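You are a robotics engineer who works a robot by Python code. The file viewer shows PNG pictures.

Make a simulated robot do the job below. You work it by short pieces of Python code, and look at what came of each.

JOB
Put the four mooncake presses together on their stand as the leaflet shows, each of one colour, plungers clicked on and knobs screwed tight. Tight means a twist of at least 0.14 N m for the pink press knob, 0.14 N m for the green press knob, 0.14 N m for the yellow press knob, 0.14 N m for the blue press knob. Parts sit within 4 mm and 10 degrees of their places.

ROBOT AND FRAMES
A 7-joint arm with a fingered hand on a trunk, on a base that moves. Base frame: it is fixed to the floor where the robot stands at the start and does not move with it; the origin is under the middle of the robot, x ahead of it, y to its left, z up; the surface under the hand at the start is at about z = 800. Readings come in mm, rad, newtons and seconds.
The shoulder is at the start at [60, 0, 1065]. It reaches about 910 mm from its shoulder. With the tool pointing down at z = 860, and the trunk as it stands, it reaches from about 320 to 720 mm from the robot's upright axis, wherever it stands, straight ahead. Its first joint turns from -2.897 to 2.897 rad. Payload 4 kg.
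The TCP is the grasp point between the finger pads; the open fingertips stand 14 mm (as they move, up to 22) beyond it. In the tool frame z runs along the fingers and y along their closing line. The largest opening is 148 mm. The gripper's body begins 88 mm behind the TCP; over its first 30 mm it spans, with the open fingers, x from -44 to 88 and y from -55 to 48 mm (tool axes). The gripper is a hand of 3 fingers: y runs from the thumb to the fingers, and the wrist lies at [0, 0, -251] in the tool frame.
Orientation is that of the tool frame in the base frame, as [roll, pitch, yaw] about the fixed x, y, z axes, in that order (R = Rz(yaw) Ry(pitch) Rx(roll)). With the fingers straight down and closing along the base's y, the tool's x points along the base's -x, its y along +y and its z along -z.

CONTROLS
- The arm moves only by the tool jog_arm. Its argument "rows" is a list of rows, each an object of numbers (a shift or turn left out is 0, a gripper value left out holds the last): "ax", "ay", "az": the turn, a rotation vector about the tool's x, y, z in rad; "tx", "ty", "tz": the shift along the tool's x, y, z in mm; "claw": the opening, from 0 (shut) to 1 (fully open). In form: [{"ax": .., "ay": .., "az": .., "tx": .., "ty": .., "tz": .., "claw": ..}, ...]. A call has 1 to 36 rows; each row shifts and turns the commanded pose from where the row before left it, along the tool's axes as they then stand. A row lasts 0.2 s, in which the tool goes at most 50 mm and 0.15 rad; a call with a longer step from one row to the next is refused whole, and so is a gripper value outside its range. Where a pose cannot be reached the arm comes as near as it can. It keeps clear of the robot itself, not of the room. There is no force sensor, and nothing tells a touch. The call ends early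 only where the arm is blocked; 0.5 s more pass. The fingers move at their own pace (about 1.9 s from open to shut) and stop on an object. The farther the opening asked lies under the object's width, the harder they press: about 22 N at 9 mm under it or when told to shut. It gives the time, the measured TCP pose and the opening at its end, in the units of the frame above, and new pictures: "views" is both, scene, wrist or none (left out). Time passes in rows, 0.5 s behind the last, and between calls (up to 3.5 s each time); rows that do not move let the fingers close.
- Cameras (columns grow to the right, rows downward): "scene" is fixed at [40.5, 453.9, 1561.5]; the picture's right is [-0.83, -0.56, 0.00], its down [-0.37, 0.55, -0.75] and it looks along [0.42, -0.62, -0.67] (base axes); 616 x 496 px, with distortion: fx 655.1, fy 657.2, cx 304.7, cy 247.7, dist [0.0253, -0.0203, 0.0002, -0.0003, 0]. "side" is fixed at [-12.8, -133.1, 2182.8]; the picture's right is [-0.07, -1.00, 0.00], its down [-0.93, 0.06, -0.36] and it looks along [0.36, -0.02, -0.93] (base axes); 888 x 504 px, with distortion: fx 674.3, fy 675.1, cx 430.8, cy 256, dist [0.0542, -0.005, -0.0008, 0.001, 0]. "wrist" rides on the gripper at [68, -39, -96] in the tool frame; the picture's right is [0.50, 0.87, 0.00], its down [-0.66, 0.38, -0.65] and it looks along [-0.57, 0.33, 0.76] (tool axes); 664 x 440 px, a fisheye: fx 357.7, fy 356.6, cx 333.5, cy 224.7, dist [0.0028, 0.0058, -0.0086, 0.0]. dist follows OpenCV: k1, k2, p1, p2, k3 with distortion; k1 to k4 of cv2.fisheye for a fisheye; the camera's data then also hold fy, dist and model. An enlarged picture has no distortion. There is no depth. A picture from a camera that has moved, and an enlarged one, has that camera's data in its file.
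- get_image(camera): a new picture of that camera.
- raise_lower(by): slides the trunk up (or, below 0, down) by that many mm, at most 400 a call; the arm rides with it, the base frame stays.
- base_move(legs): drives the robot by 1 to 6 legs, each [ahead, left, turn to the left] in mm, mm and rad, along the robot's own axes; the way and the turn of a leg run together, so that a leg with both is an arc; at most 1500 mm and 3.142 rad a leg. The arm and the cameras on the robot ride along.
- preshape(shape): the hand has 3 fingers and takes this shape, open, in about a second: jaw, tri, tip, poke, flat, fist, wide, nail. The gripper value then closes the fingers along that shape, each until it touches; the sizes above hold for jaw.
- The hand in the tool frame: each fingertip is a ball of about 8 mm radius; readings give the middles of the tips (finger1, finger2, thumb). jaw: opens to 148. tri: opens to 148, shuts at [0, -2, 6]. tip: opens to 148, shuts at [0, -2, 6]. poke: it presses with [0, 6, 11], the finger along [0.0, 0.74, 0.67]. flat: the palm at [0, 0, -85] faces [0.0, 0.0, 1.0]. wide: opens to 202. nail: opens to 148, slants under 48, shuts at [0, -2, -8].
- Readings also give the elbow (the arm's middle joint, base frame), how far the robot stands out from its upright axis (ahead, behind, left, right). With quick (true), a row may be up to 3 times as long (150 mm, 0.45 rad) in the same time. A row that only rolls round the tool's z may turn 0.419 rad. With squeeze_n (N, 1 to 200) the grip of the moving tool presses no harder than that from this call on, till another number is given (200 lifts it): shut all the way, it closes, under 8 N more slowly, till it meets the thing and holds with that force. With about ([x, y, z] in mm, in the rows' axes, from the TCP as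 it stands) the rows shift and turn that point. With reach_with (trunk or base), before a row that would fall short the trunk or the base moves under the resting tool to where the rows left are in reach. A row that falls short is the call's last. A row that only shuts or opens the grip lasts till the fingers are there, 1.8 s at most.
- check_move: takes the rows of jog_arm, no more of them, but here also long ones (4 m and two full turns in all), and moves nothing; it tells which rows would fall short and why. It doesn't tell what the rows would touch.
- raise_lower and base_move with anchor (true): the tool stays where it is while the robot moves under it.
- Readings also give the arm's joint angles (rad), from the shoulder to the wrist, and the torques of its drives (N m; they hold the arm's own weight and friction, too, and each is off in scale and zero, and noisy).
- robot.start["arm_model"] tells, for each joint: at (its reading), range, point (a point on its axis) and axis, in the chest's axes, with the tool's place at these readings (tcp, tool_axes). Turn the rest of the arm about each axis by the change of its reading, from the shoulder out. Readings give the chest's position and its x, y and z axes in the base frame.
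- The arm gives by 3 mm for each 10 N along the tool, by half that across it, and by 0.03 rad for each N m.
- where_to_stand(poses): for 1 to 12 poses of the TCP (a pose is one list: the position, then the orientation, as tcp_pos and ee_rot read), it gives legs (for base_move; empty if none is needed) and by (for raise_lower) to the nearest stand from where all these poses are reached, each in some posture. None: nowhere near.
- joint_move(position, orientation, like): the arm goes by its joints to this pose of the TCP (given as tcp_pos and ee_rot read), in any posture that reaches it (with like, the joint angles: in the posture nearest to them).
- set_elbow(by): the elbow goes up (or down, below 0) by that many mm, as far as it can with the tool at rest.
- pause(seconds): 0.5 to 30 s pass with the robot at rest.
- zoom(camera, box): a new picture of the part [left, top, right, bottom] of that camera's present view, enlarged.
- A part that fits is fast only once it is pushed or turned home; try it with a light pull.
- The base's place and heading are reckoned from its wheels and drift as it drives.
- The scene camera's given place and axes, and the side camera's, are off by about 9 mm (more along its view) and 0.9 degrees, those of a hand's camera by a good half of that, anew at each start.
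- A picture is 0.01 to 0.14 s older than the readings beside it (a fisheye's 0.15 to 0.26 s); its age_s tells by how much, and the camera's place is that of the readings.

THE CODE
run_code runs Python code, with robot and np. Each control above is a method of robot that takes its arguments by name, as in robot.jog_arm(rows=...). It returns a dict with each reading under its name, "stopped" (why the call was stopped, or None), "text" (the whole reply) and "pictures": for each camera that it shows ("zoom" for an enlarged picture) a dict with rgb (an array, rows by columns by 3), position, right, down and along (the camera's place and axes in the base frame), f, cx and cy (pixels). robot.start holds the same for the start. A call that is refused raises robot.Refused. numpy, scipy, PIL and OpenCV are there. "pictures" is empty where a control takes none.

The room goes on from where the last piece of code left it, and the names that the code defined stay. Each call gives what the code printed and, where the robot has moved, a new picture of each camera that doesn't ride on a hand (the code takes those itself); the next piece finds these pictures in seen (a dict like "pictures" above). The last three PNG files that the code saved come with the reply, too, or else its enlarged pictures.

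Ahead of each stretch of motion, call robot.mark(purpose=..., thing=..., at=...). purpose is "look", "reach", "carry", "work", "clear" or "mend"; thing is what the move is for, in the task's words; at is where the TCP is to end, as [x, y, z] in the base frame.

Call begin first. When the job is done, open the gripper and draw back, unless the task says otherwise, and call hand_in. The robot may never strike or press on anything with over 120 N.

Request:
begin()

```text
The code runs in /workdir/runs/start0.
t: 0.0
tcp_pos: [255.4, -264.0, 1105.6]
ee_rot: [-3.141, 0.001, -3.141]
grip_width: 148.1
shape: jaw
fingertips: [[70.8, 40.7, 5.4], [-70.7, 40.6, 6.3], [0.4, -82.3, 5.8]]
joint angles: [-0.175, -0.178, -0.981, 1.918, -0.154, 1.326, -2.334]
joint torques: [0.72, -1.65, 1.48, -5.16, -0.06, -0.14, -0.08]
elbow: [24.0, -37.0, 1400.0]
trunk travel left (down, up): [-500.0, 90.0]
robot x, y, heading: [2.1, -0.6, 0.002]
stands out: [338.0, 285.0, 302.0, 354.0]
chest position: [-0.7, 0.0, 1065.5]
chest axes: [[1.0, 0.0, 0.0], [0.0, 1.0, 0.0], [0.0, 0.0, 1.0]]
at 0 s; pictures: scene, side
```

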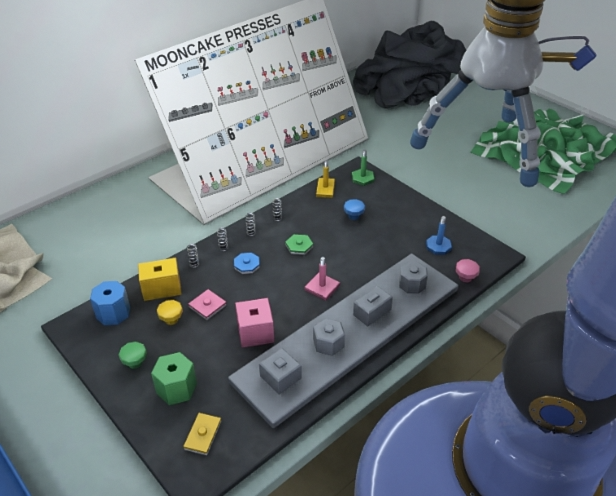

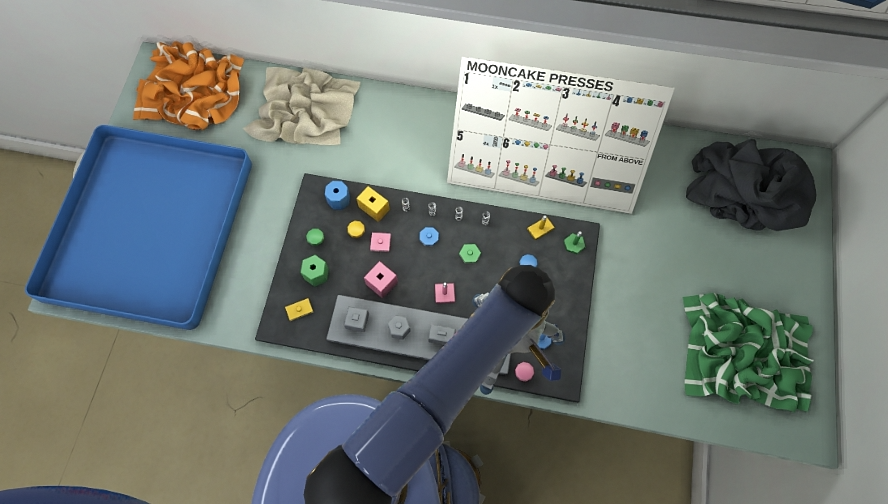

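```python
from PIL import Image
import cv2
print(robot.start.keys())
print(robot.start['arm_model'])
print(robot.start['text'])
def save(p,name):
    Image.fromarray(np.asarray(p['rgb']).astype(np.uint8)).save(name)
r=robot.zoom(camera='side',box=[440,50,680,220]); save(r['pictures']['zoom'],'a.png')
print({k:v for k,v in r['pictures']['zoom'].items() if k!='rgb'}, r['pictures']['zoom']['rgb'].shape)
r=robot.zoom(camera='scene',box=[130,0,380,225]); save(r['pictures']['zoom'],'b.png')
r=robot.get_image(camera='wrist'); save(r['pictures']['wrist'],'c.png')
print({k:v for k,v in r['pictures']['wrist'].items() if k!='rgb'})
```

```text
dict_keys(['stopped', 'text', 't', 'tcp_pos', 'ee_rot', 'grip_width', 'shape', 'fingertips', 'joint angles', 'joint torques', 'elbow', 'trunk travel left (down, up)', 'robot x, y, heading', 'stands out', 'chest position', 'chest axes', 'pictures', 'arm_model'])
{'at': [-0.17488, -0.1789, -0.98157, 1.91829, -0.15307, 1.32628, -2.33281], 'range': [[-2.86234, 2.86234], [-1.46608, 2.05949], [-2.56563, 2.56563], [0.03491, 2.56563], [-2.86234, 2.86234], [-2.00713, 2.00713], [-3.00197, 3.00197]], 'point': [[60.0, 0.0, -161.7], [60.0, 0.0, 0.2], [42.3, -3.1, 99.6], [26.0, -36.9, 335.0], [101.1, -116.2, 345.0], [255.5, -263.5, 291.7], [255.5, -263.5, 221.7]], 'axis': [[0.0, 0.0, -1.0], [-0.174, 0.9847, 0.0], [-0.1752, -0.031, 0.9841], [0.709, 0.6895, 0.1479], [0.7019, -0.6698, -0.2422], [0.6904, 0.7235, 0.0], [-0.0001, 0.0002, -1.0]], 'slides': [False, False, False, False, False, False, False], 'tcp': [255.5, -263.5, 41.0], 'tool_axes': [[-1.0, -0.0001, 0.0001], [-0.0001, 1.0, 0.0002], [-0.0001, 0.0002, -1.0]]}
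t: 0.0
tcp_pos: [255.4, -264.0, 1105.6]
ee_rot: [-3.141, 0.001, -3.141]
grip_width: 148.1
shape: jaw
fingertips: [[70.8, 40.7, 5.4], [-70.7, 40.6, 6.3], [0.4, -82.3, 5.8]]
joint angles: [-0.175, -0.178, -0.981, 1.918, -0.154, 1.326, -2.334]
joint torques: [0.72, -1.65, 1.48, -5.16, -0.06, -0.14, -0.08]
elbow: [24.0, -37.0, 1400.0]
trunk travel left (down, up): [-500.0, 90.0]
robot x, y, heading: [2.1, -0.6, 0.002]
stands out: [338.0, 285.0, 302.0, 354.0]
chest position: [-0.7, 0.0, 1065.5]
chest axes: [[1.0, 0.0, 0.0], [0.0, 1.0, 0.0], [0.0, 0.0, 1.0]]
{'position': array([ -12.8, -133.1, 2182.8]), 'right': array([-0.0681, -0.9977,  0.    ]), 'down': array([-0.9306,  0.0635, -0.3606]), 'along': array([ 0.3597, -0.0246, -0.9327]), 'f': 2014.0, 'cx': 61.3, 'cy': 611.0, 'age_s': 0.088} (505, 888, 3)
{'position': array([ 187.7, -303. , 1202.4]), 'right': array([-0.4997,  0.8663,  0.0012]), 'down': array([0.6556, 0.3773, 0.6541]), 'along': array([ 0.5662,  0.3276, -0.7563]), 'f': 357.7, 'cx': 333.5, 'cy': 224.7, 'fy': 356.6, 'dist': array([ 0.0028,  0.0058, -0.0086,  0.    ]), 'model': 'fisheye', 'age_s': 0.19}
at 0 s; pictures: a.png, b.png, c.png
```

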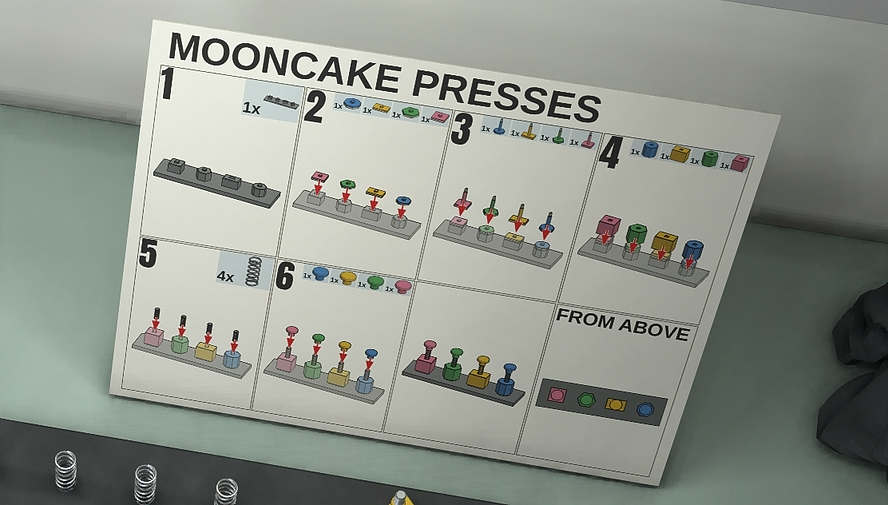

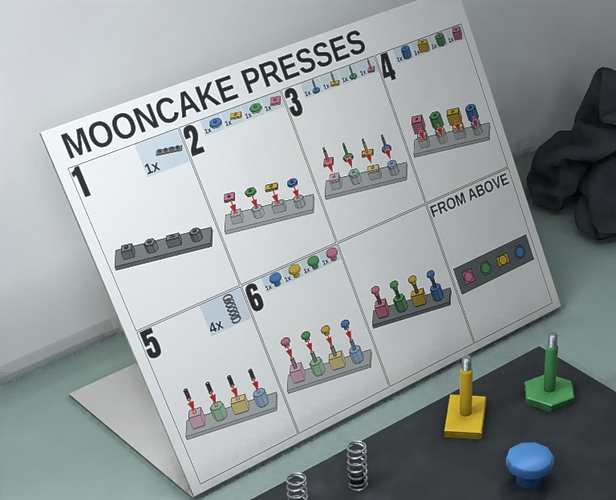

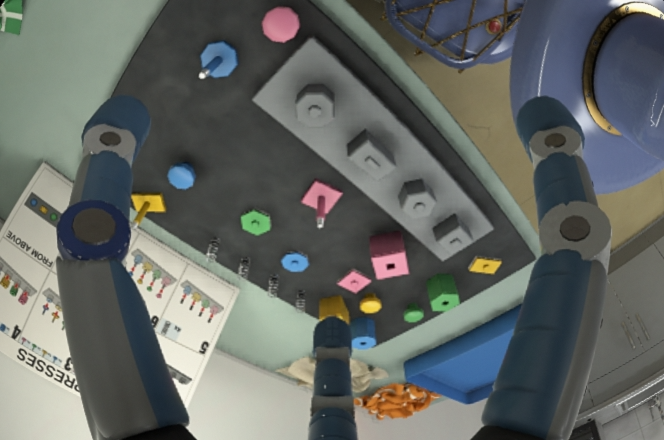

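```python
def Z(cam,box):
    return robot.zoom(camera=cam,box=box)['pictures']['zoom']
def sheet(ps,name,cols=2):
    ims=[np.asarray(p['rgb'] if isinstance(p,dict) else p).astype(np.uint8) for p in ps]
    h=max(i.shape[0] for i in ims); w=max(i.shape[1] for i in ims)
    rows=(len(ims)+cols-1)//cols
    S=np.zeros((rows*h,cols*w,3),np.uint8)
    for k,i in enumerate(ims):
        S[(k//cols)*h:(k//cols)*h+i.shape[0],(k%cols)*w:(k%cols)*w+i.shape[1]]=i
    Image.fromarray(S).save(name)
save(Z('side',[455,70,585,145]),'a.png')
save(Z('side',[545,80,675,155]),'b.png')
save(Z('side',[445,125,595,205]),'c.png')
```

```text
at 0 s; pictures: a.png, b.png, c.png
```

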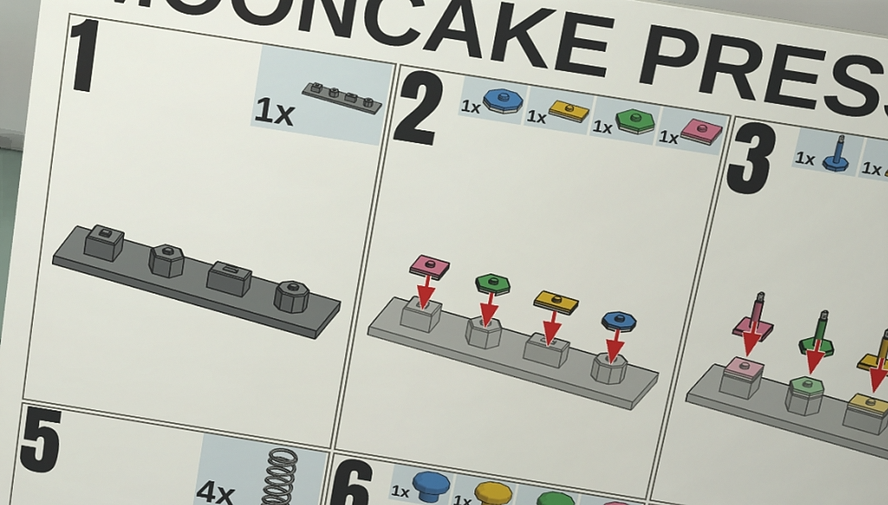

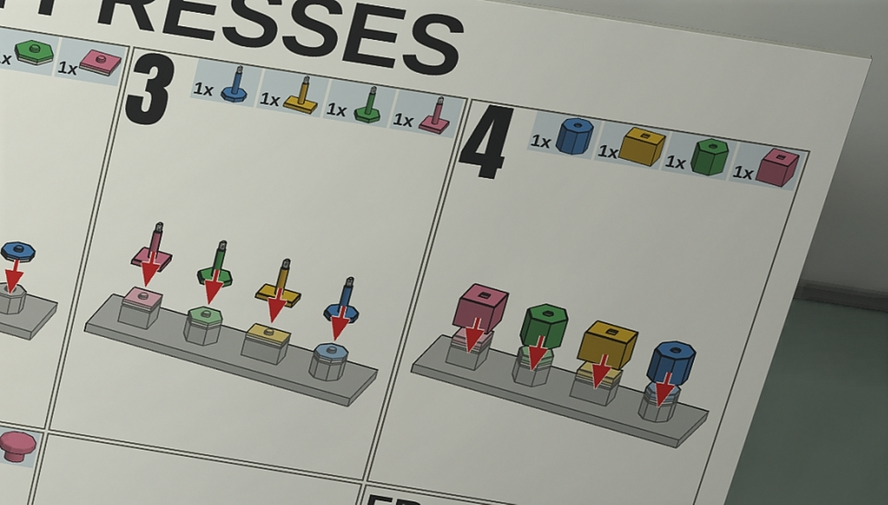

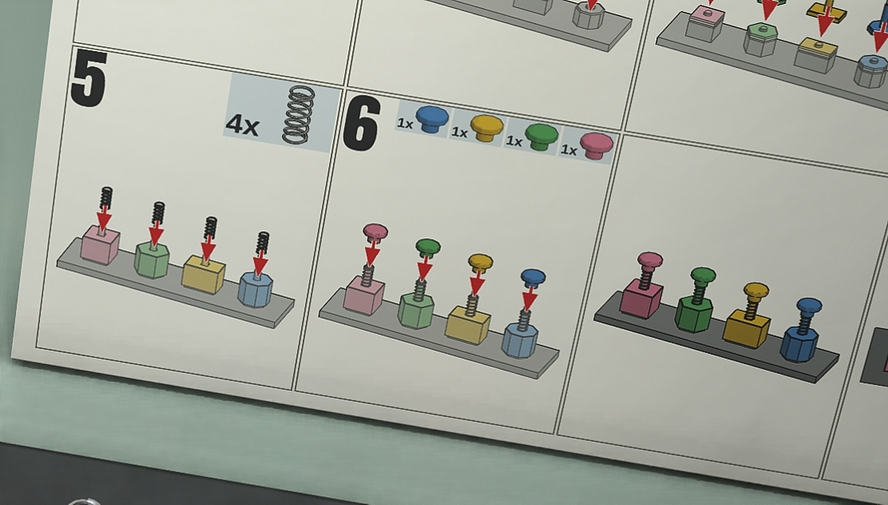

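```python
save(Z('side',[545,140,655,205]),'a.png')
sheet([Z('scene',[220,320,330,430]),Z('scene',[300,280,410,370]),Z('scene',[380,205,490,305]),Z('scene',[305,140,405,230])],'b.png')
sheet([Z('scene',[80,245,190,335]),Z('scene',[180,270,290,360]),Z('scene',[110,335,235,460]),Z('scene',[180,190,320,290])],'c.png')
```

```text
at 0 s; pictures: a.png, b.png, c.png
```

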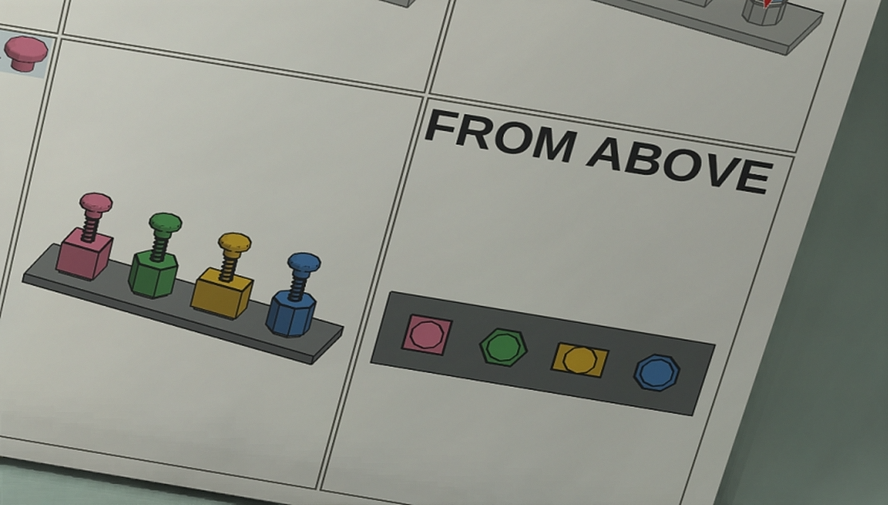

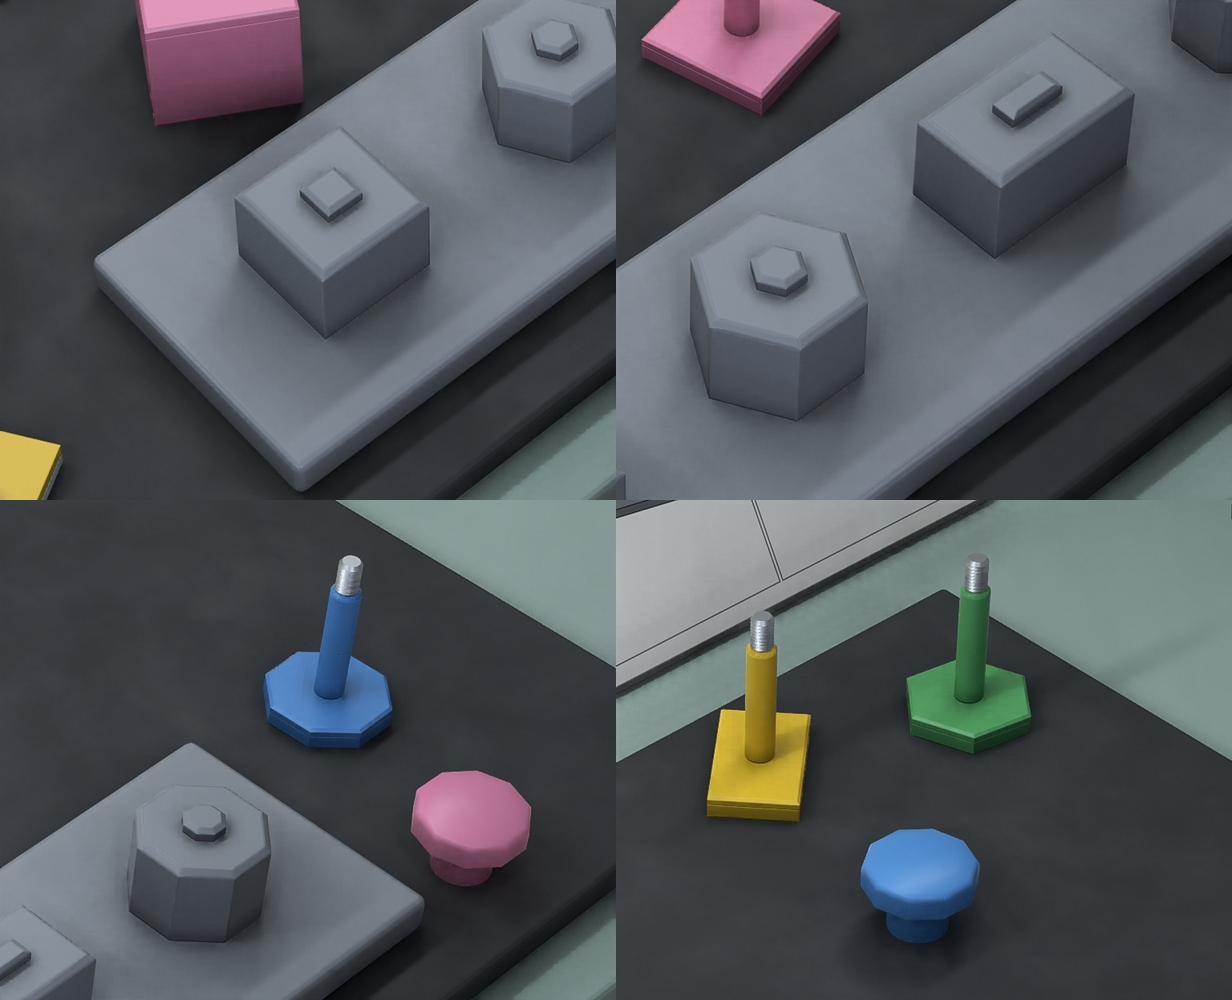

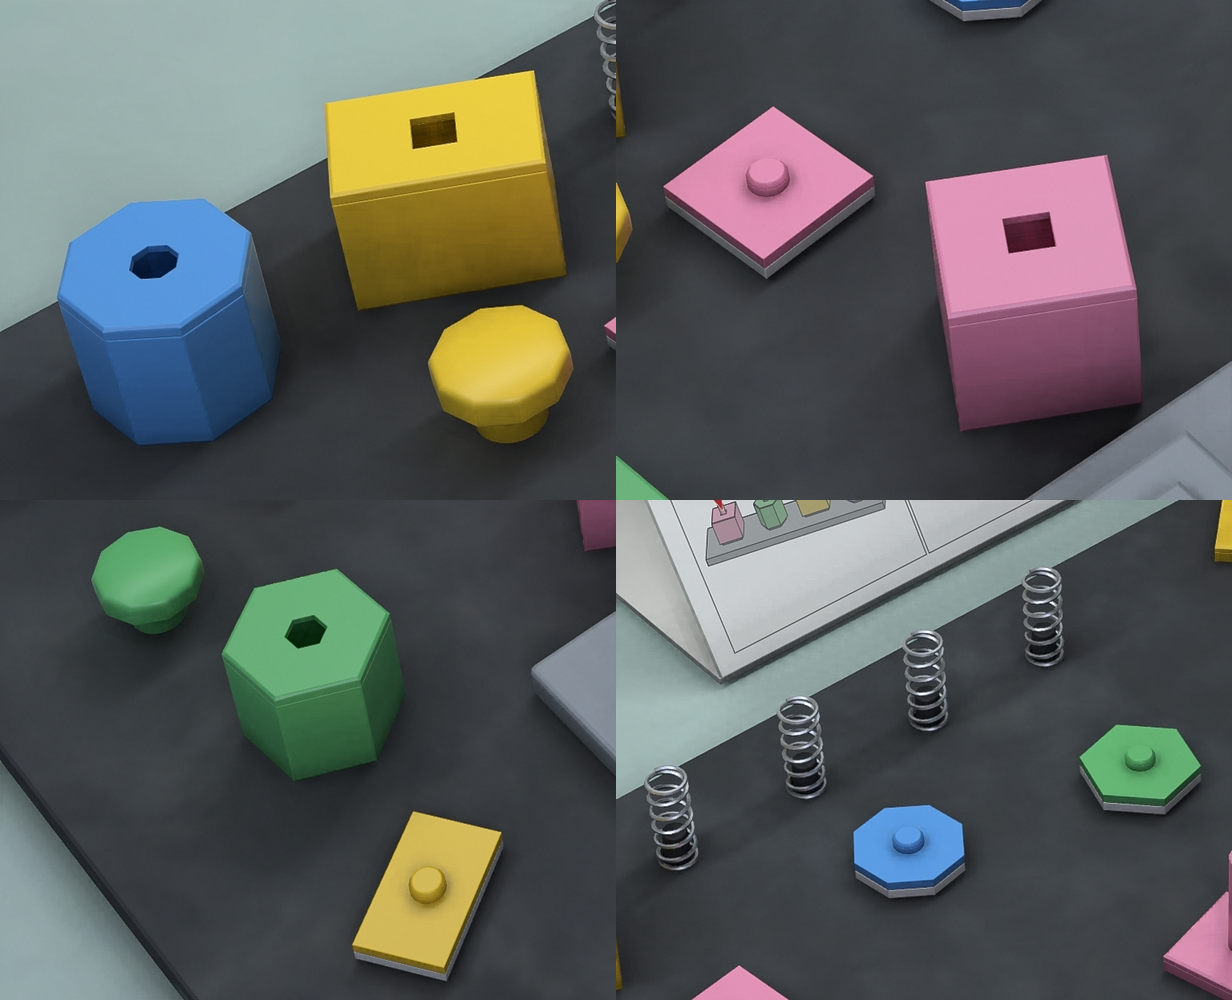

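```python
S1=Z('side',[280,170,430,255]);S2=Z('side',[280,250,430,335]);S3=Z('side',[390,190,540,275]);S4=Z('side',[390,275,540,360]);S5=Z('side',[480,200,630,285]);S6=Z('side',[470,310,620,395])
sheet([S1,S2],'a.png',1);sheet([S3,S4],'b.png',1);sheet([S5,S6],'c.png',1)
for s in (S1,S2): print({k:v for k,v in s.items() if k!='rgb'})
print({k:v for k,v in robot.start['pictures']['scene'].items() if k!='rgb'})
```

```text
{'position': array([ -12.8, -133.1, 2182.8]), 'right': array([-0.0681, -0.9977,  0.    ]), 'down': array([-0.9306,  0.0635, -0.3606]), 'along': array([ 0.3597, -0.0246, -0.9327]), 'f': 4000.6, 'cx': 892.7, 'cy': 509.6, 'age_s': 0.088}
{'position': array([ -12.8, -133.1, 2182.8]), 'right': array([-0.0681, -0.9977,  0.    ]), 'down': array([-0.9306,  0.0635, -0.3606]), 'along': array([ 0.3597, -0.0246, -0.9327]), 'f': 4000.6, 'cx': 892.7, 'cy': 36.2, 'age_s': 0.088}
{'position': array([  40.5,  453.9, 1561.5]), 'right': array([-0.8281, -0.5605,  0.    ]), 'down': array([-0.3735,  0.5519, -0.7456]), 'along': array([ 0.4179, -0.6175, -0.6664]), 'f': 655.1, 'cx': 304.7, 'cy': 247.7, 'fy': 657.2, 'dist': array([ 0.0253, -0.0203,  0.0002, -0.0003,  0.    ]), 'model': 'radial', 'age_s': 0.049}
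at 0 s; pictures: a.png, b.png, c.png
```

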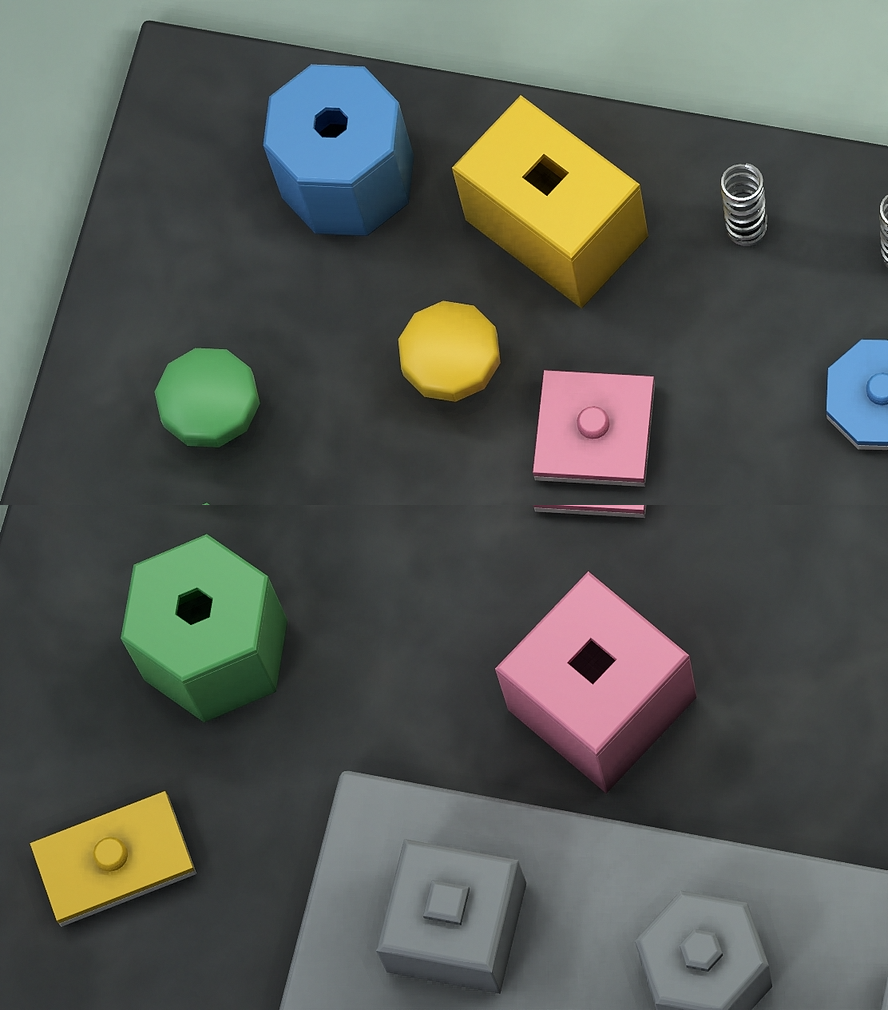

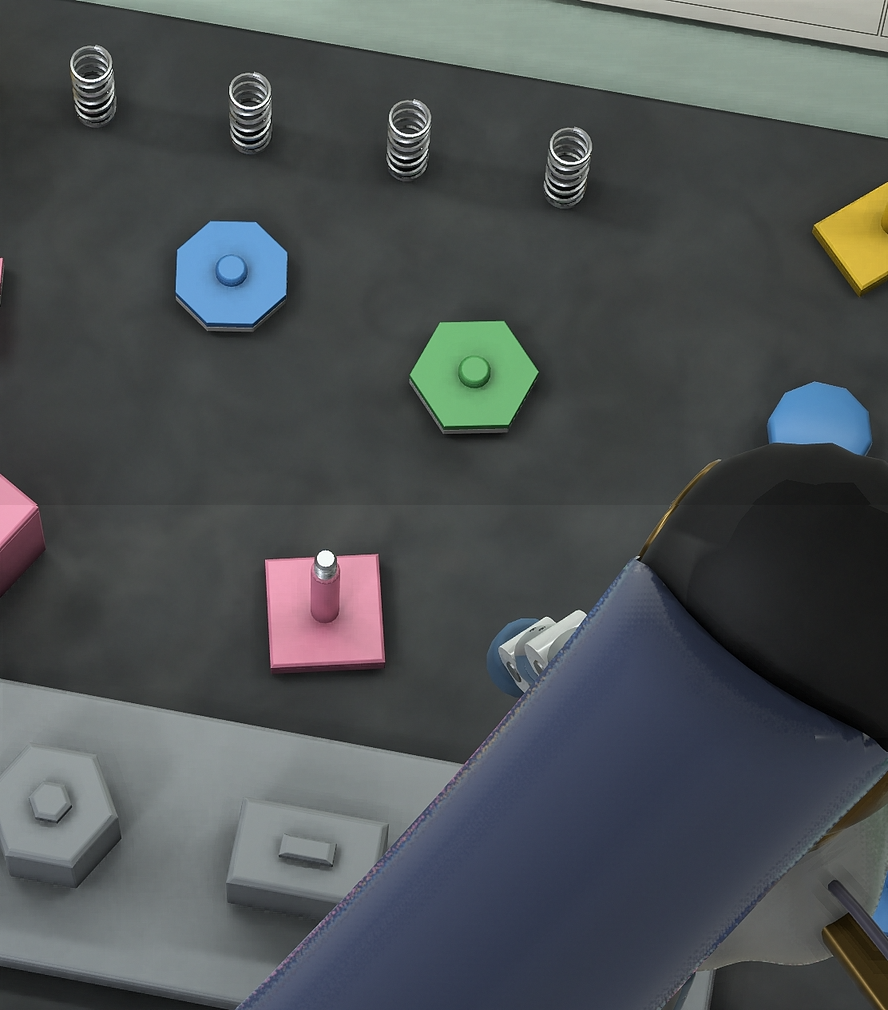

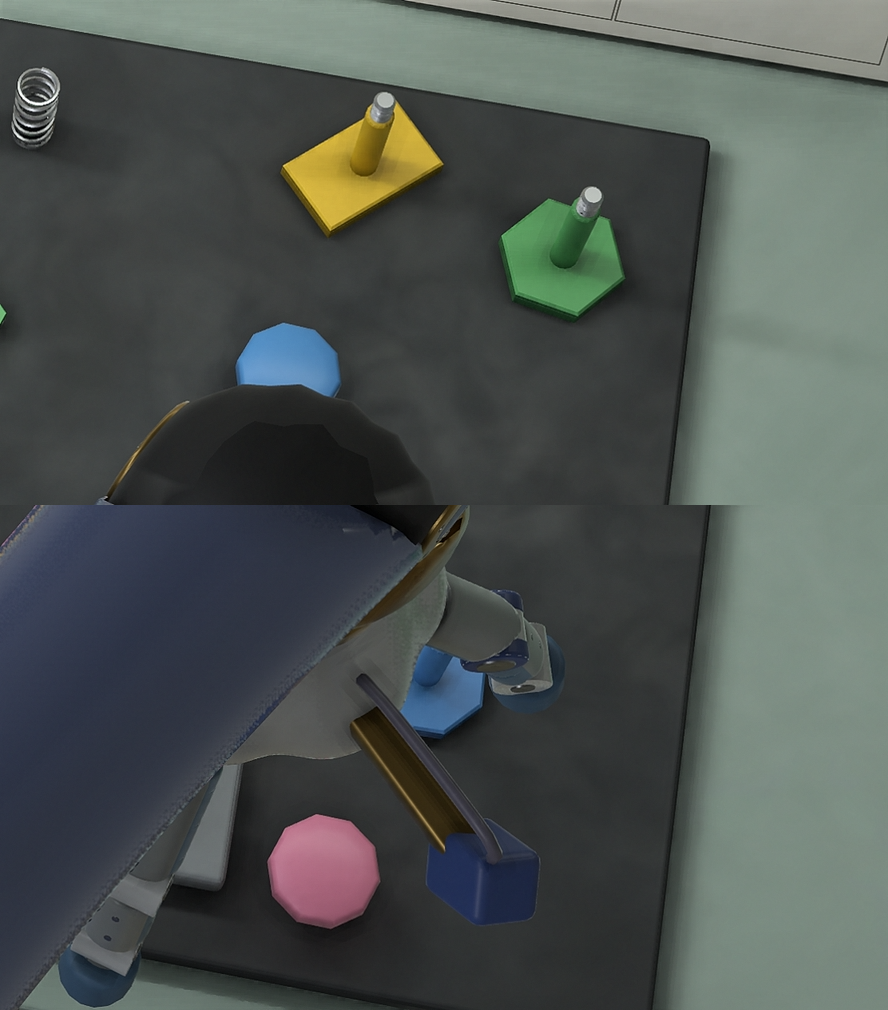

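```python
H1=Z('scene',[390,0,600,200]);H2=Z('scene',[395,85,495,165]);H3=Z('scene',[480,115,580,195]);H4=Z('scene',[460,60,560,140])
sheet([H1,H2,H3,H4],'a.png')
W1=Z('wrist',[40,80,200,200]);W2=Z('wrist',[480,80,640,200]);W3=Z('wrist',[260,300,410,400]);W4=Z('wrist',[240,20,500,270])
sheet([W1,W2,W3,W4],'b.png')
for s in (W1,W2,W3,W4): print({k:v for k,v in s.items() if k!='rgb'})
```

```text
{'position': array([ 187.7, -303. , 1202.4]), 'right': array([-0.4997,  0.8663,  0.0012]), 'down': array([0.6556, 0.3773, 0.6541]), 'along': array([ 0.5662,  0.3276, -0.7563]), 'f': 861.1, 'cx': 1001.2, 'cy': 610.7, 'age_s': 0.19}
{'position': array([ 187.7, -303. , 1202.4]), 'right': array([-0.4997,  0.8663,  0.0012]), 'down': array([0.6556, 0.3773, 0.6541]), 'along': array([ 0.5662,  0.3276, -0.7563]), 'f': 808.1, 'cx': -351.5, 'cy': 601.7, 'age_s': 0.19}
{'position': array([ 187.7, -303. , 1202.4]), 'right': array([-0.4997,  0.8663,  0.0012]), 'down': array([0.6556, 0.3773, 0.6541]), 'along': array([ 0.5662,  0.3276, -0.7563]), 'f': 1431.8, 'cx': 324.8, 'cy': -211.3, 'age_s': 0.19}
{'position': array([ 187.7, -303. , 1202.4]), 'right': array([-0.4997,  0.8663,  0.0012]), 'down': array([0.6556, 0.3773, 0.6541]), 'along': array([ 0.5662,  0.3276, -0.7563]), 'f': 759.4, 'cx': 229.2, 'cy': 547.6, 'age_s': 0.19}
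at 0 s; pictures: a.png, b.png
```

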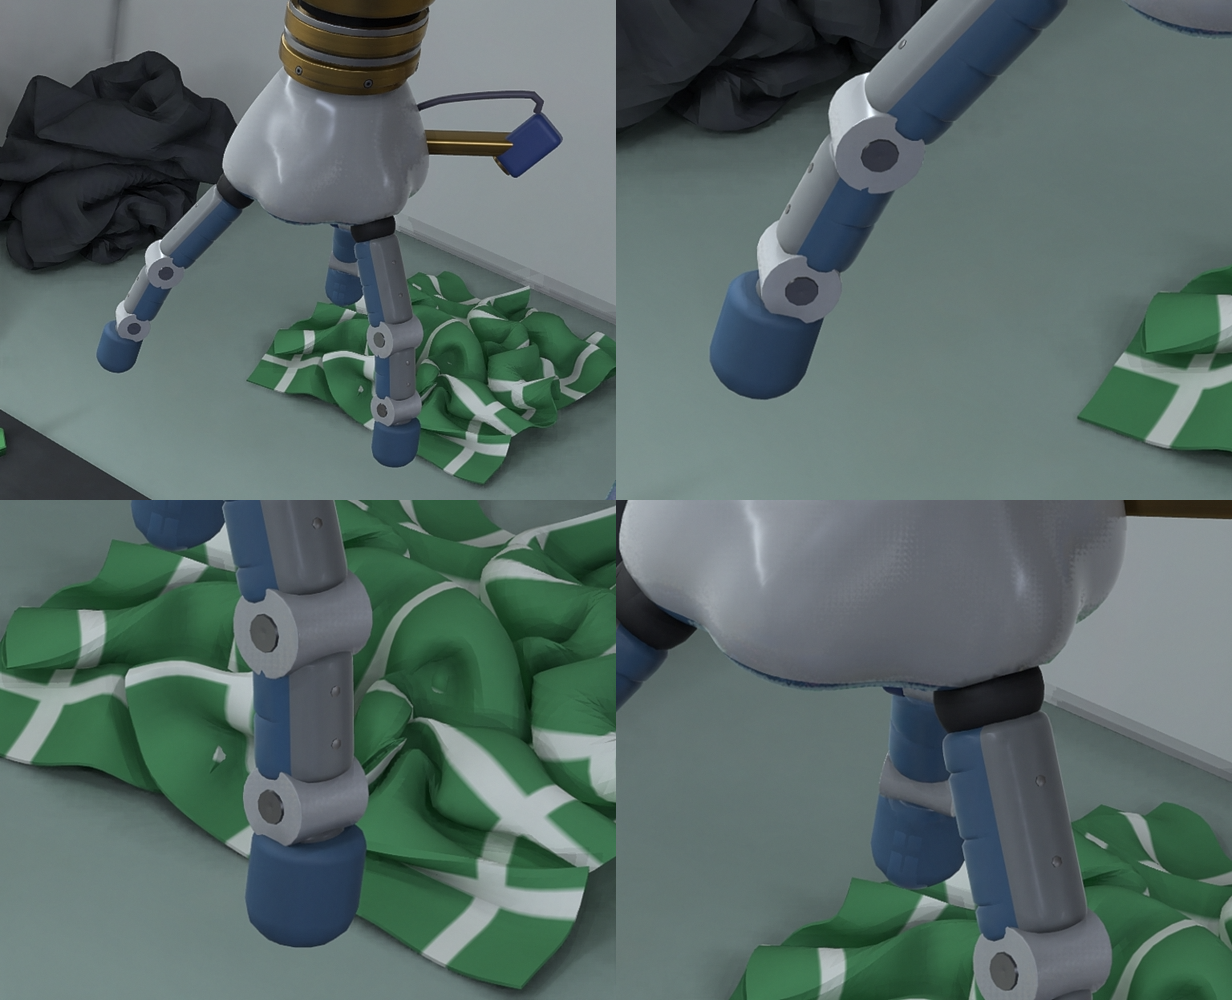

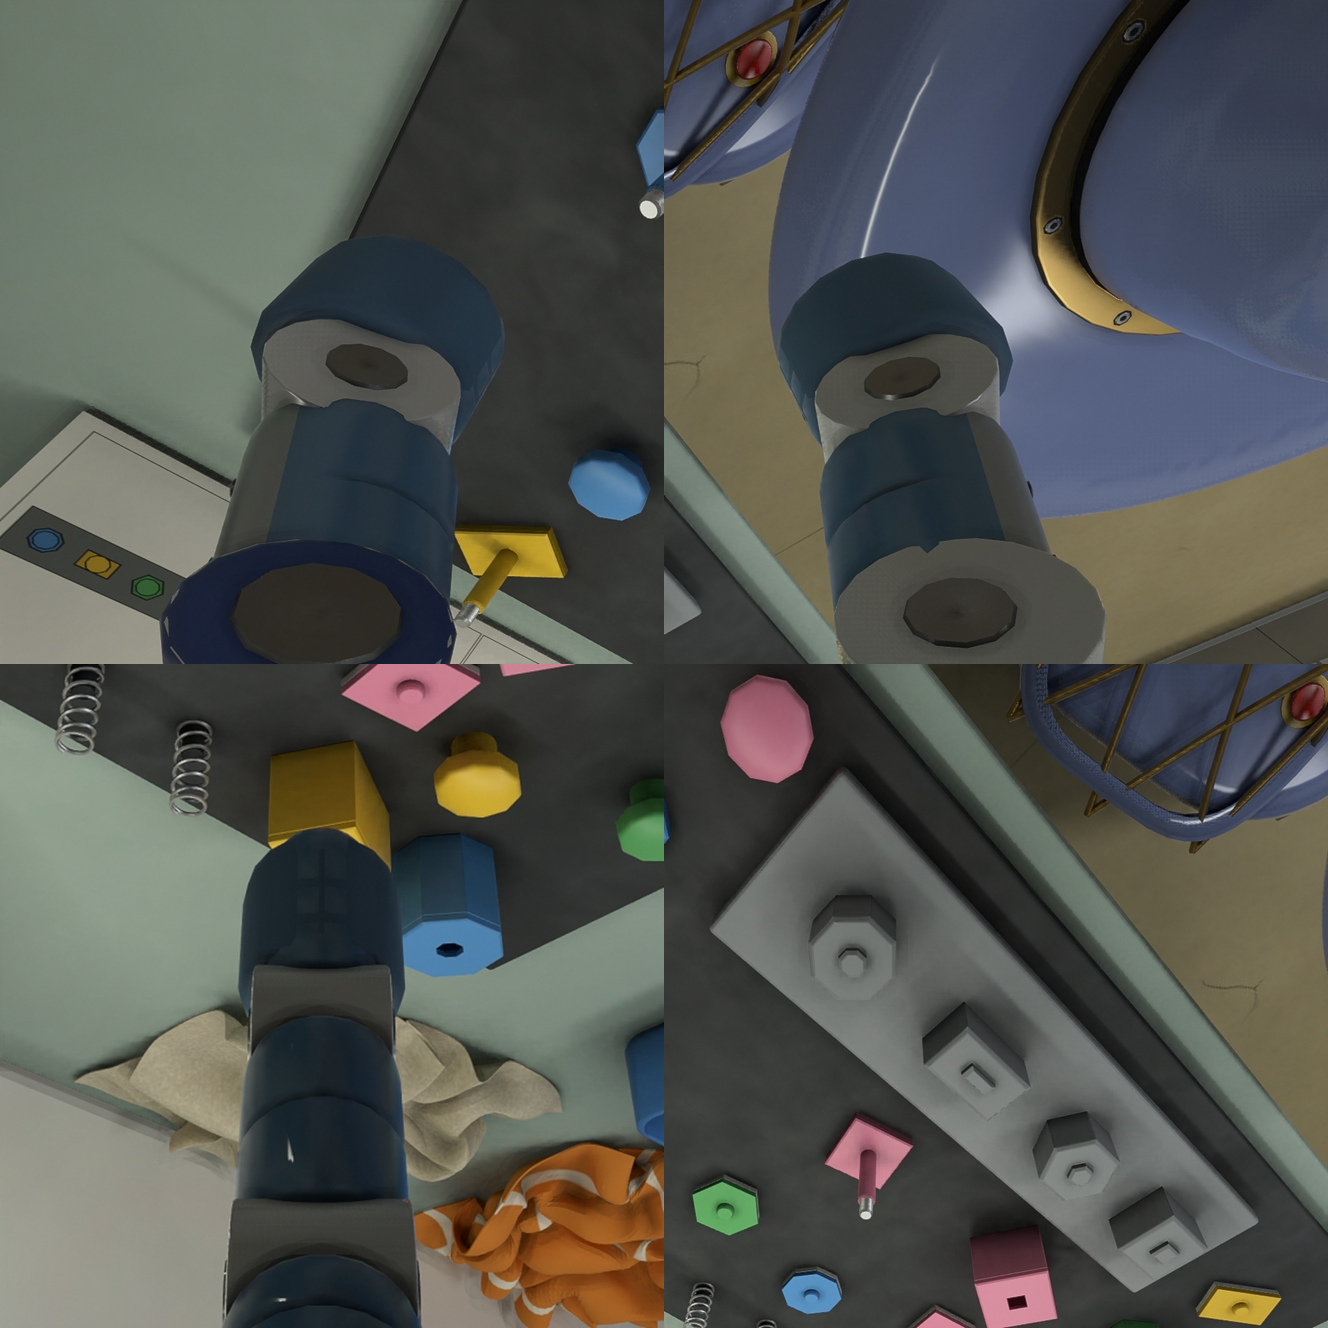

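```python
lib = r'''
import numpy as np, cv2
from PIL import Image, ImageDraw
from scipy.spatial.transform import Rotation as Rot
from scipy.optimize import least_squares
from scipy.ndimage import map_coordinates, gaussian_filter
CORR={'scene':np.zeros(6),'side':np.zeros(6),'wrist':np.zeros(6)}
def orth(M):
    u,s,vt=np.linalg.svd(M); return u@vt
def campose(v,corr=None):
    c=(corr or CORR)[v['cam']]
    if 'R0' not in v: v['R0']=orth(np.stack([v['right'],v['down'],v['along']],1))
    R0=v['R0']; p=np.asarray(v['position'],float)+R0@c[3:]
    R=R0@Rot.from_rotvec(c[:3]).as_matrix()
    if 'dp' in v:
        d=v['dp']; p=p+d[3:]; R=Rot.from_rotvec(d[:3]).as_matrix()@R
    return R,p
def proj(v,P,corr=None):
    R,p=campose(v,corr); q=(np.asarray(P,float)-p)@R
    return np.stack([v['f']*q[...,0]/q[...,2]+v['cx'],v['f']*q[...,1]/q[...,2]+v['cy']],-1)
def ray(v,uv,corr=None):
    R,p=campose(v,corr); d=R@np.array([(uv[0]-v['cx'])/v['f'],(uv[1]-v['cy'])/v['f'],1.]); return p,d/np.linalg.norm(d)
def onz(v,uv,z):
    p,d=ray(v,uv); return p+d*(z-p[2])/d[2]
def tri(obs,corr=None):
    A=np.zeros((3,3));b=np.zeros(3)
    for v,uv in obs:
        p,d=ray(v,uv,corr); M=np.eye(3)-np.outer(d,d); A+=M;b+=M@p
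    X=np.linalg.solve(A,b)
    res=[]
    for v,uv in obs:
        p,d=ray(v,uv,corr); e=(X-p)-d*((X-p)@d); res.append(np.linalg.norm(e))
    return X,np.round(res,2)
'''
open('lib.py','w').write(lib); exec(lib)
def Z(cam,box):
    v=dict(robot.zoom(camera=cam,box=[float(b) for b in box])['pictures']['zoom']); v['cam']=cam; return v
for s in (S1,S2,S3,S4,S5,S6): s['cam']='side'
for s in (H1,H2,H3,H4): s['cam']='scene'
for s in (W1,W2,W3,W4): s['cam']='wrist'
A1,A2,A3,A4=[Z('scene',b) for b in ([220,320,330,430],[300,280,410,370],[380,205,490,305],[305,140,405,230])]
B1,B2,B3,B4=[Z('scene',b) for b in ([80,245,190,335],[180,270,290,360],[110,335,235,460],[180,190,320,290])]
F={
'post_pink':[(A1,(331,188)),(S2,(447,396)),(W4,(1164-664,1252-664))],
'post_green':[(A2,(163,267)),(S2,(701,443)),(W4,(1080-664,1175-664))],
'post_yellow':[(A2,(411,95)),(S4,(307,343)),(W4,(977-664,1078-664))],
'post_blue':[(A3,(204,318)),(W4,(852-664,963-664))],
'plg_blue':[(A3,(351,61)),(W1,(650,209))],
'plg_yellow':[(A4,(146,117)),(S5,(384,101))],
'plg_green':[(A4,(361,59)),(S5,(592,195))],
'plg_pink':[(S4,(325,53)),(W4,(865-664,1215-664))],
'body_blue':[(B1,(154,262)),(S1,(331,123)),(W3,(450,949-664))],
'body_yellow':[(B1,(433,130)),(S1,(546,174))],
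'body_pink':[(B2,(413,232)),(S2,(592,156)),(W4,(1017-664,1302-664))],
'body_green':[(B3,(305,132)),(S2,(194,101))],
'pl_pink':[(B2,(152,172)),(S1,(593,420)),(W3,(410,694-664))],
'pl_yellow':[(B3,(427,381)),(S2,(110,347)),(W4,(1241-664,1310-664))],
'pl_blue':[(B4,(292,336)),(S3,(232,268)),(W4,(811-664,1296-664))],
'pl_green':[(B4,(524,254)),(S3,(474,369)),(W4,(724-664,1213-664))],
'sp1':[(B4,(51,279)),(S3,(92,63)),(W3,(188,803-664))],
'sp2':[(B4,(182,209)),(S3,(250,90)),(W3,(74,742-664))],
'sp3':[(B4,(307,141)),(S3,(409,117))],
'sp4':[(B4,(426,79)),(S3,(570,145))],
}
for k,o in F.items(): 
    X,r=tri(o); print(k,X.round(1),r)
print(A1['rgb'].shape,A1['f'])
```

```text
post_pink [382.1   2.6 857.6] [ 6.46 10.28  7.84]
post_green [359.  -83.3 859.3] [ 6.32 10.63  8.65]
post_yellow [ 336.2 -169.7  859.7] [ 5.22 10.56  8.56]
post_blue [ 315.3 -248.5  864.2] [4.05 4.05]
plg_blue [ 322.3 -362.8  885.6] [3.55 3.55]
plg_yellow [ 574.7 -415.8  863.4] [5.72 5.72]
plg_green [ 532.4 -485.2  864.3] [5.41 5.41]
plg_pink [ 415.2 -189.4  912.3] [1.38 1.38]
body_blue [672.   39.6 854.6] [ 7.87 11.64  6.05]
body_yellow [656.  -46.  835.6] [6.27 6.27]
body_pink [465.8 -49.9 857.7] [ 6.92 10.88  7.44]
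body_green [505.8  86.  831.1] [5.06 5.06]
pl_pink [559.4 -51.1 823.7] [ 7.09 11.37  7.01]
pl_yellow [418.7 125.9 821.4] [ 7.52 11.06  8.38]
pl_blue [ 564.9 -157.8  824.6] [ 6.4  11.82  7.04]
pl_green [ 518.4 -242.9  827. ] [ 5.73 12.14  8.13]
sp1 [ 639.2 -111.2  850.3] [ 6.74 11.57  6.35]
sp2 [ 623.8 -168.4  851.5] [ 6.46 11.8   6.81]
sp3 [ 617.6 -236.2  834.8] [5.72 5.72]
sp4 [ 601.7 -294.9  835.4] [5.52 5.52]
(500, 616, 3) 2997.8
at 0 s; pictures: 036_zoom.png, 037_zoom.png, 038_zoom.png
```

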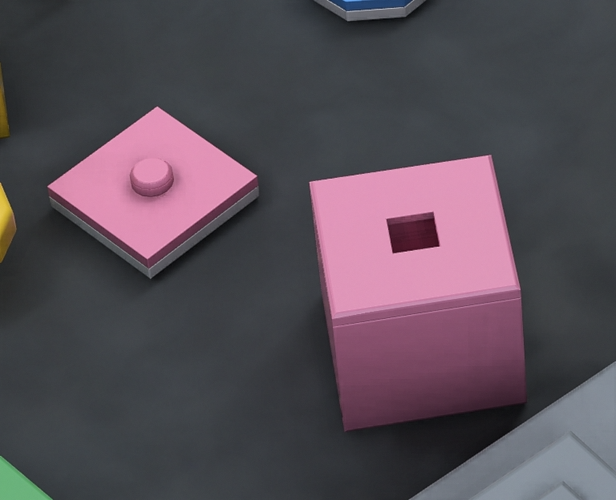

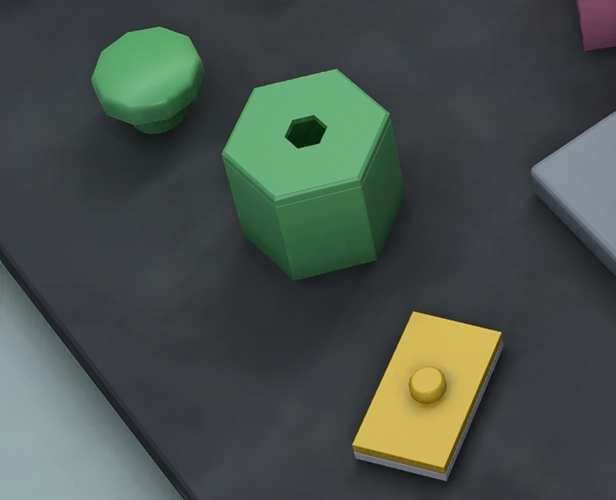

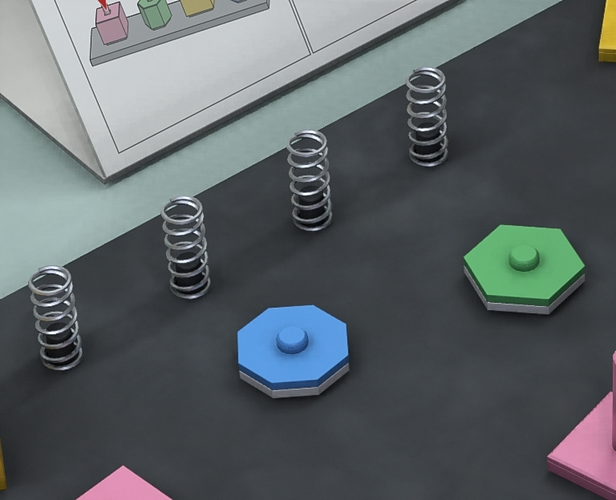

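```python
def Rtool(rpy): return Rot.from_euler('xyz',rpy).as_matrix()
st=robot.start
T0=(Rtool(st['ee_rot']),np.array(st['tcp_pos']))
tips0=np.array(st['fingertips'])@T0[0].T+T0[1]
up=np.array([0,0,1.])
TIPOBS=[(H2,tips0[1],(759-616,356),5),(H3,tips0[0],(303,900-500),5),(H4,tips0[2],(918-616,845-500),5),
 (S6,tips0[0]+6*up,(100,965-505),5),(S6,tips0[2]+6*up,(525,673-505),5),(S4,tips0[1]+6*up,(527,657-505),5),
 (W3,tips0[1],(322,885-664),8),(W1,tips0[2],(392,312),15),(W2,tips0[0],(886-664,325),15)]
for v,P,uv,s in TIPOBS: print(v['cam'],proj(v,P).round(0),uv)
names=list(F)
grp={k:('post' if k.startswith('post') else 'plg' if k.startswith('plg') else 'body' if k.startswith('body') else 'pl' if k.startswith('pl_') else 'sp') for k in names}
gs=['post','plg','body','pl','sp']
def unpack(x):
    c={'scene':x[0:6],'side':x[6:12],'wrist':x[12:18]}
    zs=dict(zip(gs,x[18:23]))
    P={k:np.array([x[23+2*i],x[24+2*i],zs[grp[k]]]) for i,k in enumerate(names)}
    return c,P
def res(x):
    c,P=unpack(x); r=[]
    for k in names:
        for v,uv in F[k]: r+=list((proj(v,P[k],c)-uv)/1.5)
    for v,Q,uv,s in TIPOBS: r+=list((proj(v,Q,c)-uv)/s)
    for cam,a,t in (('scene',.010,6),('side',.010,6),('wrist',.006,3)):
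        r+=list(c[cam][:3]/a)+list(c[cam][3:]/t)
    return np.array(r)
x0=np.r_[np.zeros(18),[850,880,850,815,850],np.concatenate([tri(F[k])[0][:2] for k in names])]
s=least_squares(res,x0,loss='soft_l1',x_scale='jac')
c,P0=unpack(s.x)
for k in c: print(k,np.degrees(c[k][:3]).round(2),c[k][3:].round(1)); CORR[k]=c[k].copy()
for k in names: print(k,P0[k].round(1),[ (proj(v,P0[k])-uv).round(1).tolist() for v,uv in F[k]])
for v,P,uv,s_ in TIPOBS: print(v['cam'],(proj(v,P)-uv).round(0))
```

```text
scene [128. 354.] (143, 356)
scene [260. 390.] (303, 400)
scene [273. 351.] (302, 345)
side [ 53. 421.] (100, 460)
side [473. 136.] (525, 168)
side [479. 127.] (527, 152)
wrist [323. 208.] (322, 221)
wrist [397. 278.] (392, 312)
wrist [208. 293.] (222, 325)
scene [-0.19 -0.18  0.4 ] [ 0.1 -7.1 16.1]
side [ 0.24 -0.67 -0.01] [ 0.5 -2.8  9.9]
wrist [-0.31 -0.09 -0.15] [ 0.  -3.7 -3.4]
post_pink [386.6   7.2 861.1] [[0.4, 1.2], [0.6, -0.7], [0.0, 0.6]]
post_green [363.8 -78.2 861.1] [[-0.3, -0.7], [-0.3, 0.4], [0.3, -0.7]]
post_yellow [ 341.4 -164.1  861.1] [[0.3, -0.5], [0.2, 0.2], [0.9, 1.5]]
post_blue [ 319.  -250.3  861.1] [[-0.3, 0.8], [-0.9, -0.4]]
plg_blue [ 327.4 -367.1  878.6] [[-0.4, 0.5], [-0.3, -0.3]]
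plg_yellow [ 572.4 -396.7  878.6] [[0.4, 0.1], [-0.2, -0.4]]
plg_green [ 531.4 -464.6  878.6] [[0.5, -0.8], [-0.7, -0.1]]
plg_pink [ 438.4 -176.9  878.6] [[-0.0, -0.5], [0.4, -0.9]]
body_blue [674.3  43.6 860.2] [[0.2, 0.1], [-0.0, -0.4], [0.1, 0.0]]
body_yellow [647.8 -34.7 860.2] [[-0.0, -0.0], [0.0, 0.0]]
body_pink [470.2 -45.  860.2] [[-0.0, 0.1], [-0.1, -0.2], [-0.2, -0.8]]
body_green [500.1  94.  860.2] [[0.1, -0.4], [-0.4, 0.1]]
pl_pink [563.3 -46.2 827.2] [[-0.3, -0.3], [0.2, -0.0], [0.5, -0.6]]
pl_yellow [422.3 129.2 827.2] [[0.1, -0.4], [-0.3, 0.0], [0.3, -0.1]]
pl_blue [ 569.4 -152.5  827.2] [[0.5, 0.2], [-0.2, -0.1], [-0.4, 0.9]]
pl_green [ 523.8 -237.7  827.2] [[-0.2, 0.3], [0.2, -0.4], [0.2, -1.1]]
sp1 [ 642.5 -106.1  854.1] [[-0.0, 0.1], [-0.0, 0.9], [-0.6, 1.7]]
sp2 [ 627.8 -163.2  854.1] [[-0.1, -0.1], [-0.1, 0.5], [-0.2, 0.3]]
sp3 [ 613.  -220.6  854.1] [[-0.6, 0.8], [0.8, 0.1]]
sp4 [ 597.7 -277.8  854.1] [[-0.5, -0.1], [0.3, 0.4]]
scene [6. 1.]
scene [-4. -6.]
scene [2. 0.]
side [ 1. -3.]
side [1. 1.]
side [-1.  5.]
wrist [ 2. -1.]
wrist [26.  0.]
wrist [-29.   2.]
at 0 s; pictures: none, as the robot has not moved
```

```python
lib2 = r'''
BASEV={}
def setbase(cam,pic):
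    v={k:x for k,x in pic.items() if k!='rgb'}; v['cam']=cam; v['shape']=pic['rgb'].shape; BASEV[cam]=v
def rawpx(cam,P):
    v=BASEV[cam]; R,p=campose(v); q=((np.asarray(P,float)-p)@R).reshape(-1,1,3)
    K=np.array([[v['f'],0,v['cx']],[0,v['fy'],v['cy']],[0,0,1.]])
    if cam=='wrist': uv=cv2.fisheye.projectPoints(q,np.zeros(3),np.zeros(3),K,np.array(v['dist'],float))[0]
    else: uv=cv2.projectPoints(q,np.zeros(3),np.zeros(3),K,np.array(v['dist'],float))[0]
    return uv.reshape(-1,2),q.reshape(-1,3)
def look(cam,P,half=50):
    uv,q=rawpx(cam,P); u,w=uv[0]; d=np.linalg.norm(q[0]); v=BASEV[cam]; H,W=v['shape'][:2]
    if q[0,2]<=0 or not(0<=u<W and 0<=w<H): return None
    h=max(half*v['f']/d,H/12); b=h*W/H
    if cam=='wrist': b=h
    box=[max(0,u-b),max(0,w-h),min(W,u+b),min(H,w+h)]
    return Z(cam,[round(x) for x in box])
def wristnow():
    p=robot.get_image(camera='wrist')['pictures']['wrist']; setbase('wrist',p); return p
def crop(v,P,half_px=160,scale=1):
    u,w=proj(v,P); im=Image.fromarray(np.asarray(v['ov'] if 'ov' in v else v['rgb']).astype(np.uint8))
    im=im.crop((int(u-half_px),int(w-half_px),int(u+half_px),int(w+half_px)))
    if scale!=1: im=im.resize((int(2*half_px*scale),)*2,Image.LANCZOS)
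    return np.asarray(im)
'''
open('lib2.py','w').write(lib2); exec(lib2)
for cam in ('scene','side'): setbase(cam,st['pictures'][cam])
wristnow()
P0['kn_green']=onz(S1,(207,396),845);P0['kn_yellow']=onz(S1,(449,349),845);P0['kn_blue']=onz(S5,(289,371),845);P0['kn_pink']=onz(S6,(324,870-505),845)
V0={}
for k,P in P0.items():
    Q=P.copy(); Q[2]=(P[2]+812)/2
    V0[k]=[x for x in (look(cam,Q,52) for cam in ('scene','side','wrist')) if x is not None]
print({k:len(v) for k,v in V0.items()})
ks=['pl_pink','pl_green','pl_yellow','pl_blue']
sheet([crop(v,P0[k]-[0,0,6],150) for k in ks for v in V0[k]],'a.png',3)
ks=['post_pink','post_green','post_yellow','post_blue']
sheet([crop(v,P0[k]-[0,0,12],170) for k in ks for v in V0[k]],'b.png',3)
ks=['kn_pink','kn_green','kn_yellow','kn_blue']
sheet([crop(v,P0[k]-[0,0,12],150) for k in ks for v in V0[k]],'c.png',3)
```

```text
{'post_pink': 3, 'post_green': 3, 'post_yellow': 3, 'post_blue': 3, 'plg_blue': 3, 'plg_yellow': 3, 'plg_green': 3, 'plg_pink': 3, 'body_blue': 3, 'body_yellow': 3, 'body_pink': 3, 'body_green': 3, 'pl_pink': 3, 'pl_yellow': 3, 'pl_blue': 3, 'pl_green': 3, 'sp1': 3, 'sp2': 3, 'sp3': 3, 'sp4': 3, 'kn_green': 3, 'kn_yellow': 3, 'kn_blue': 3, 'kn_pink': 3}
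at 0 s; pictures: a.png, b.png, c.png
```

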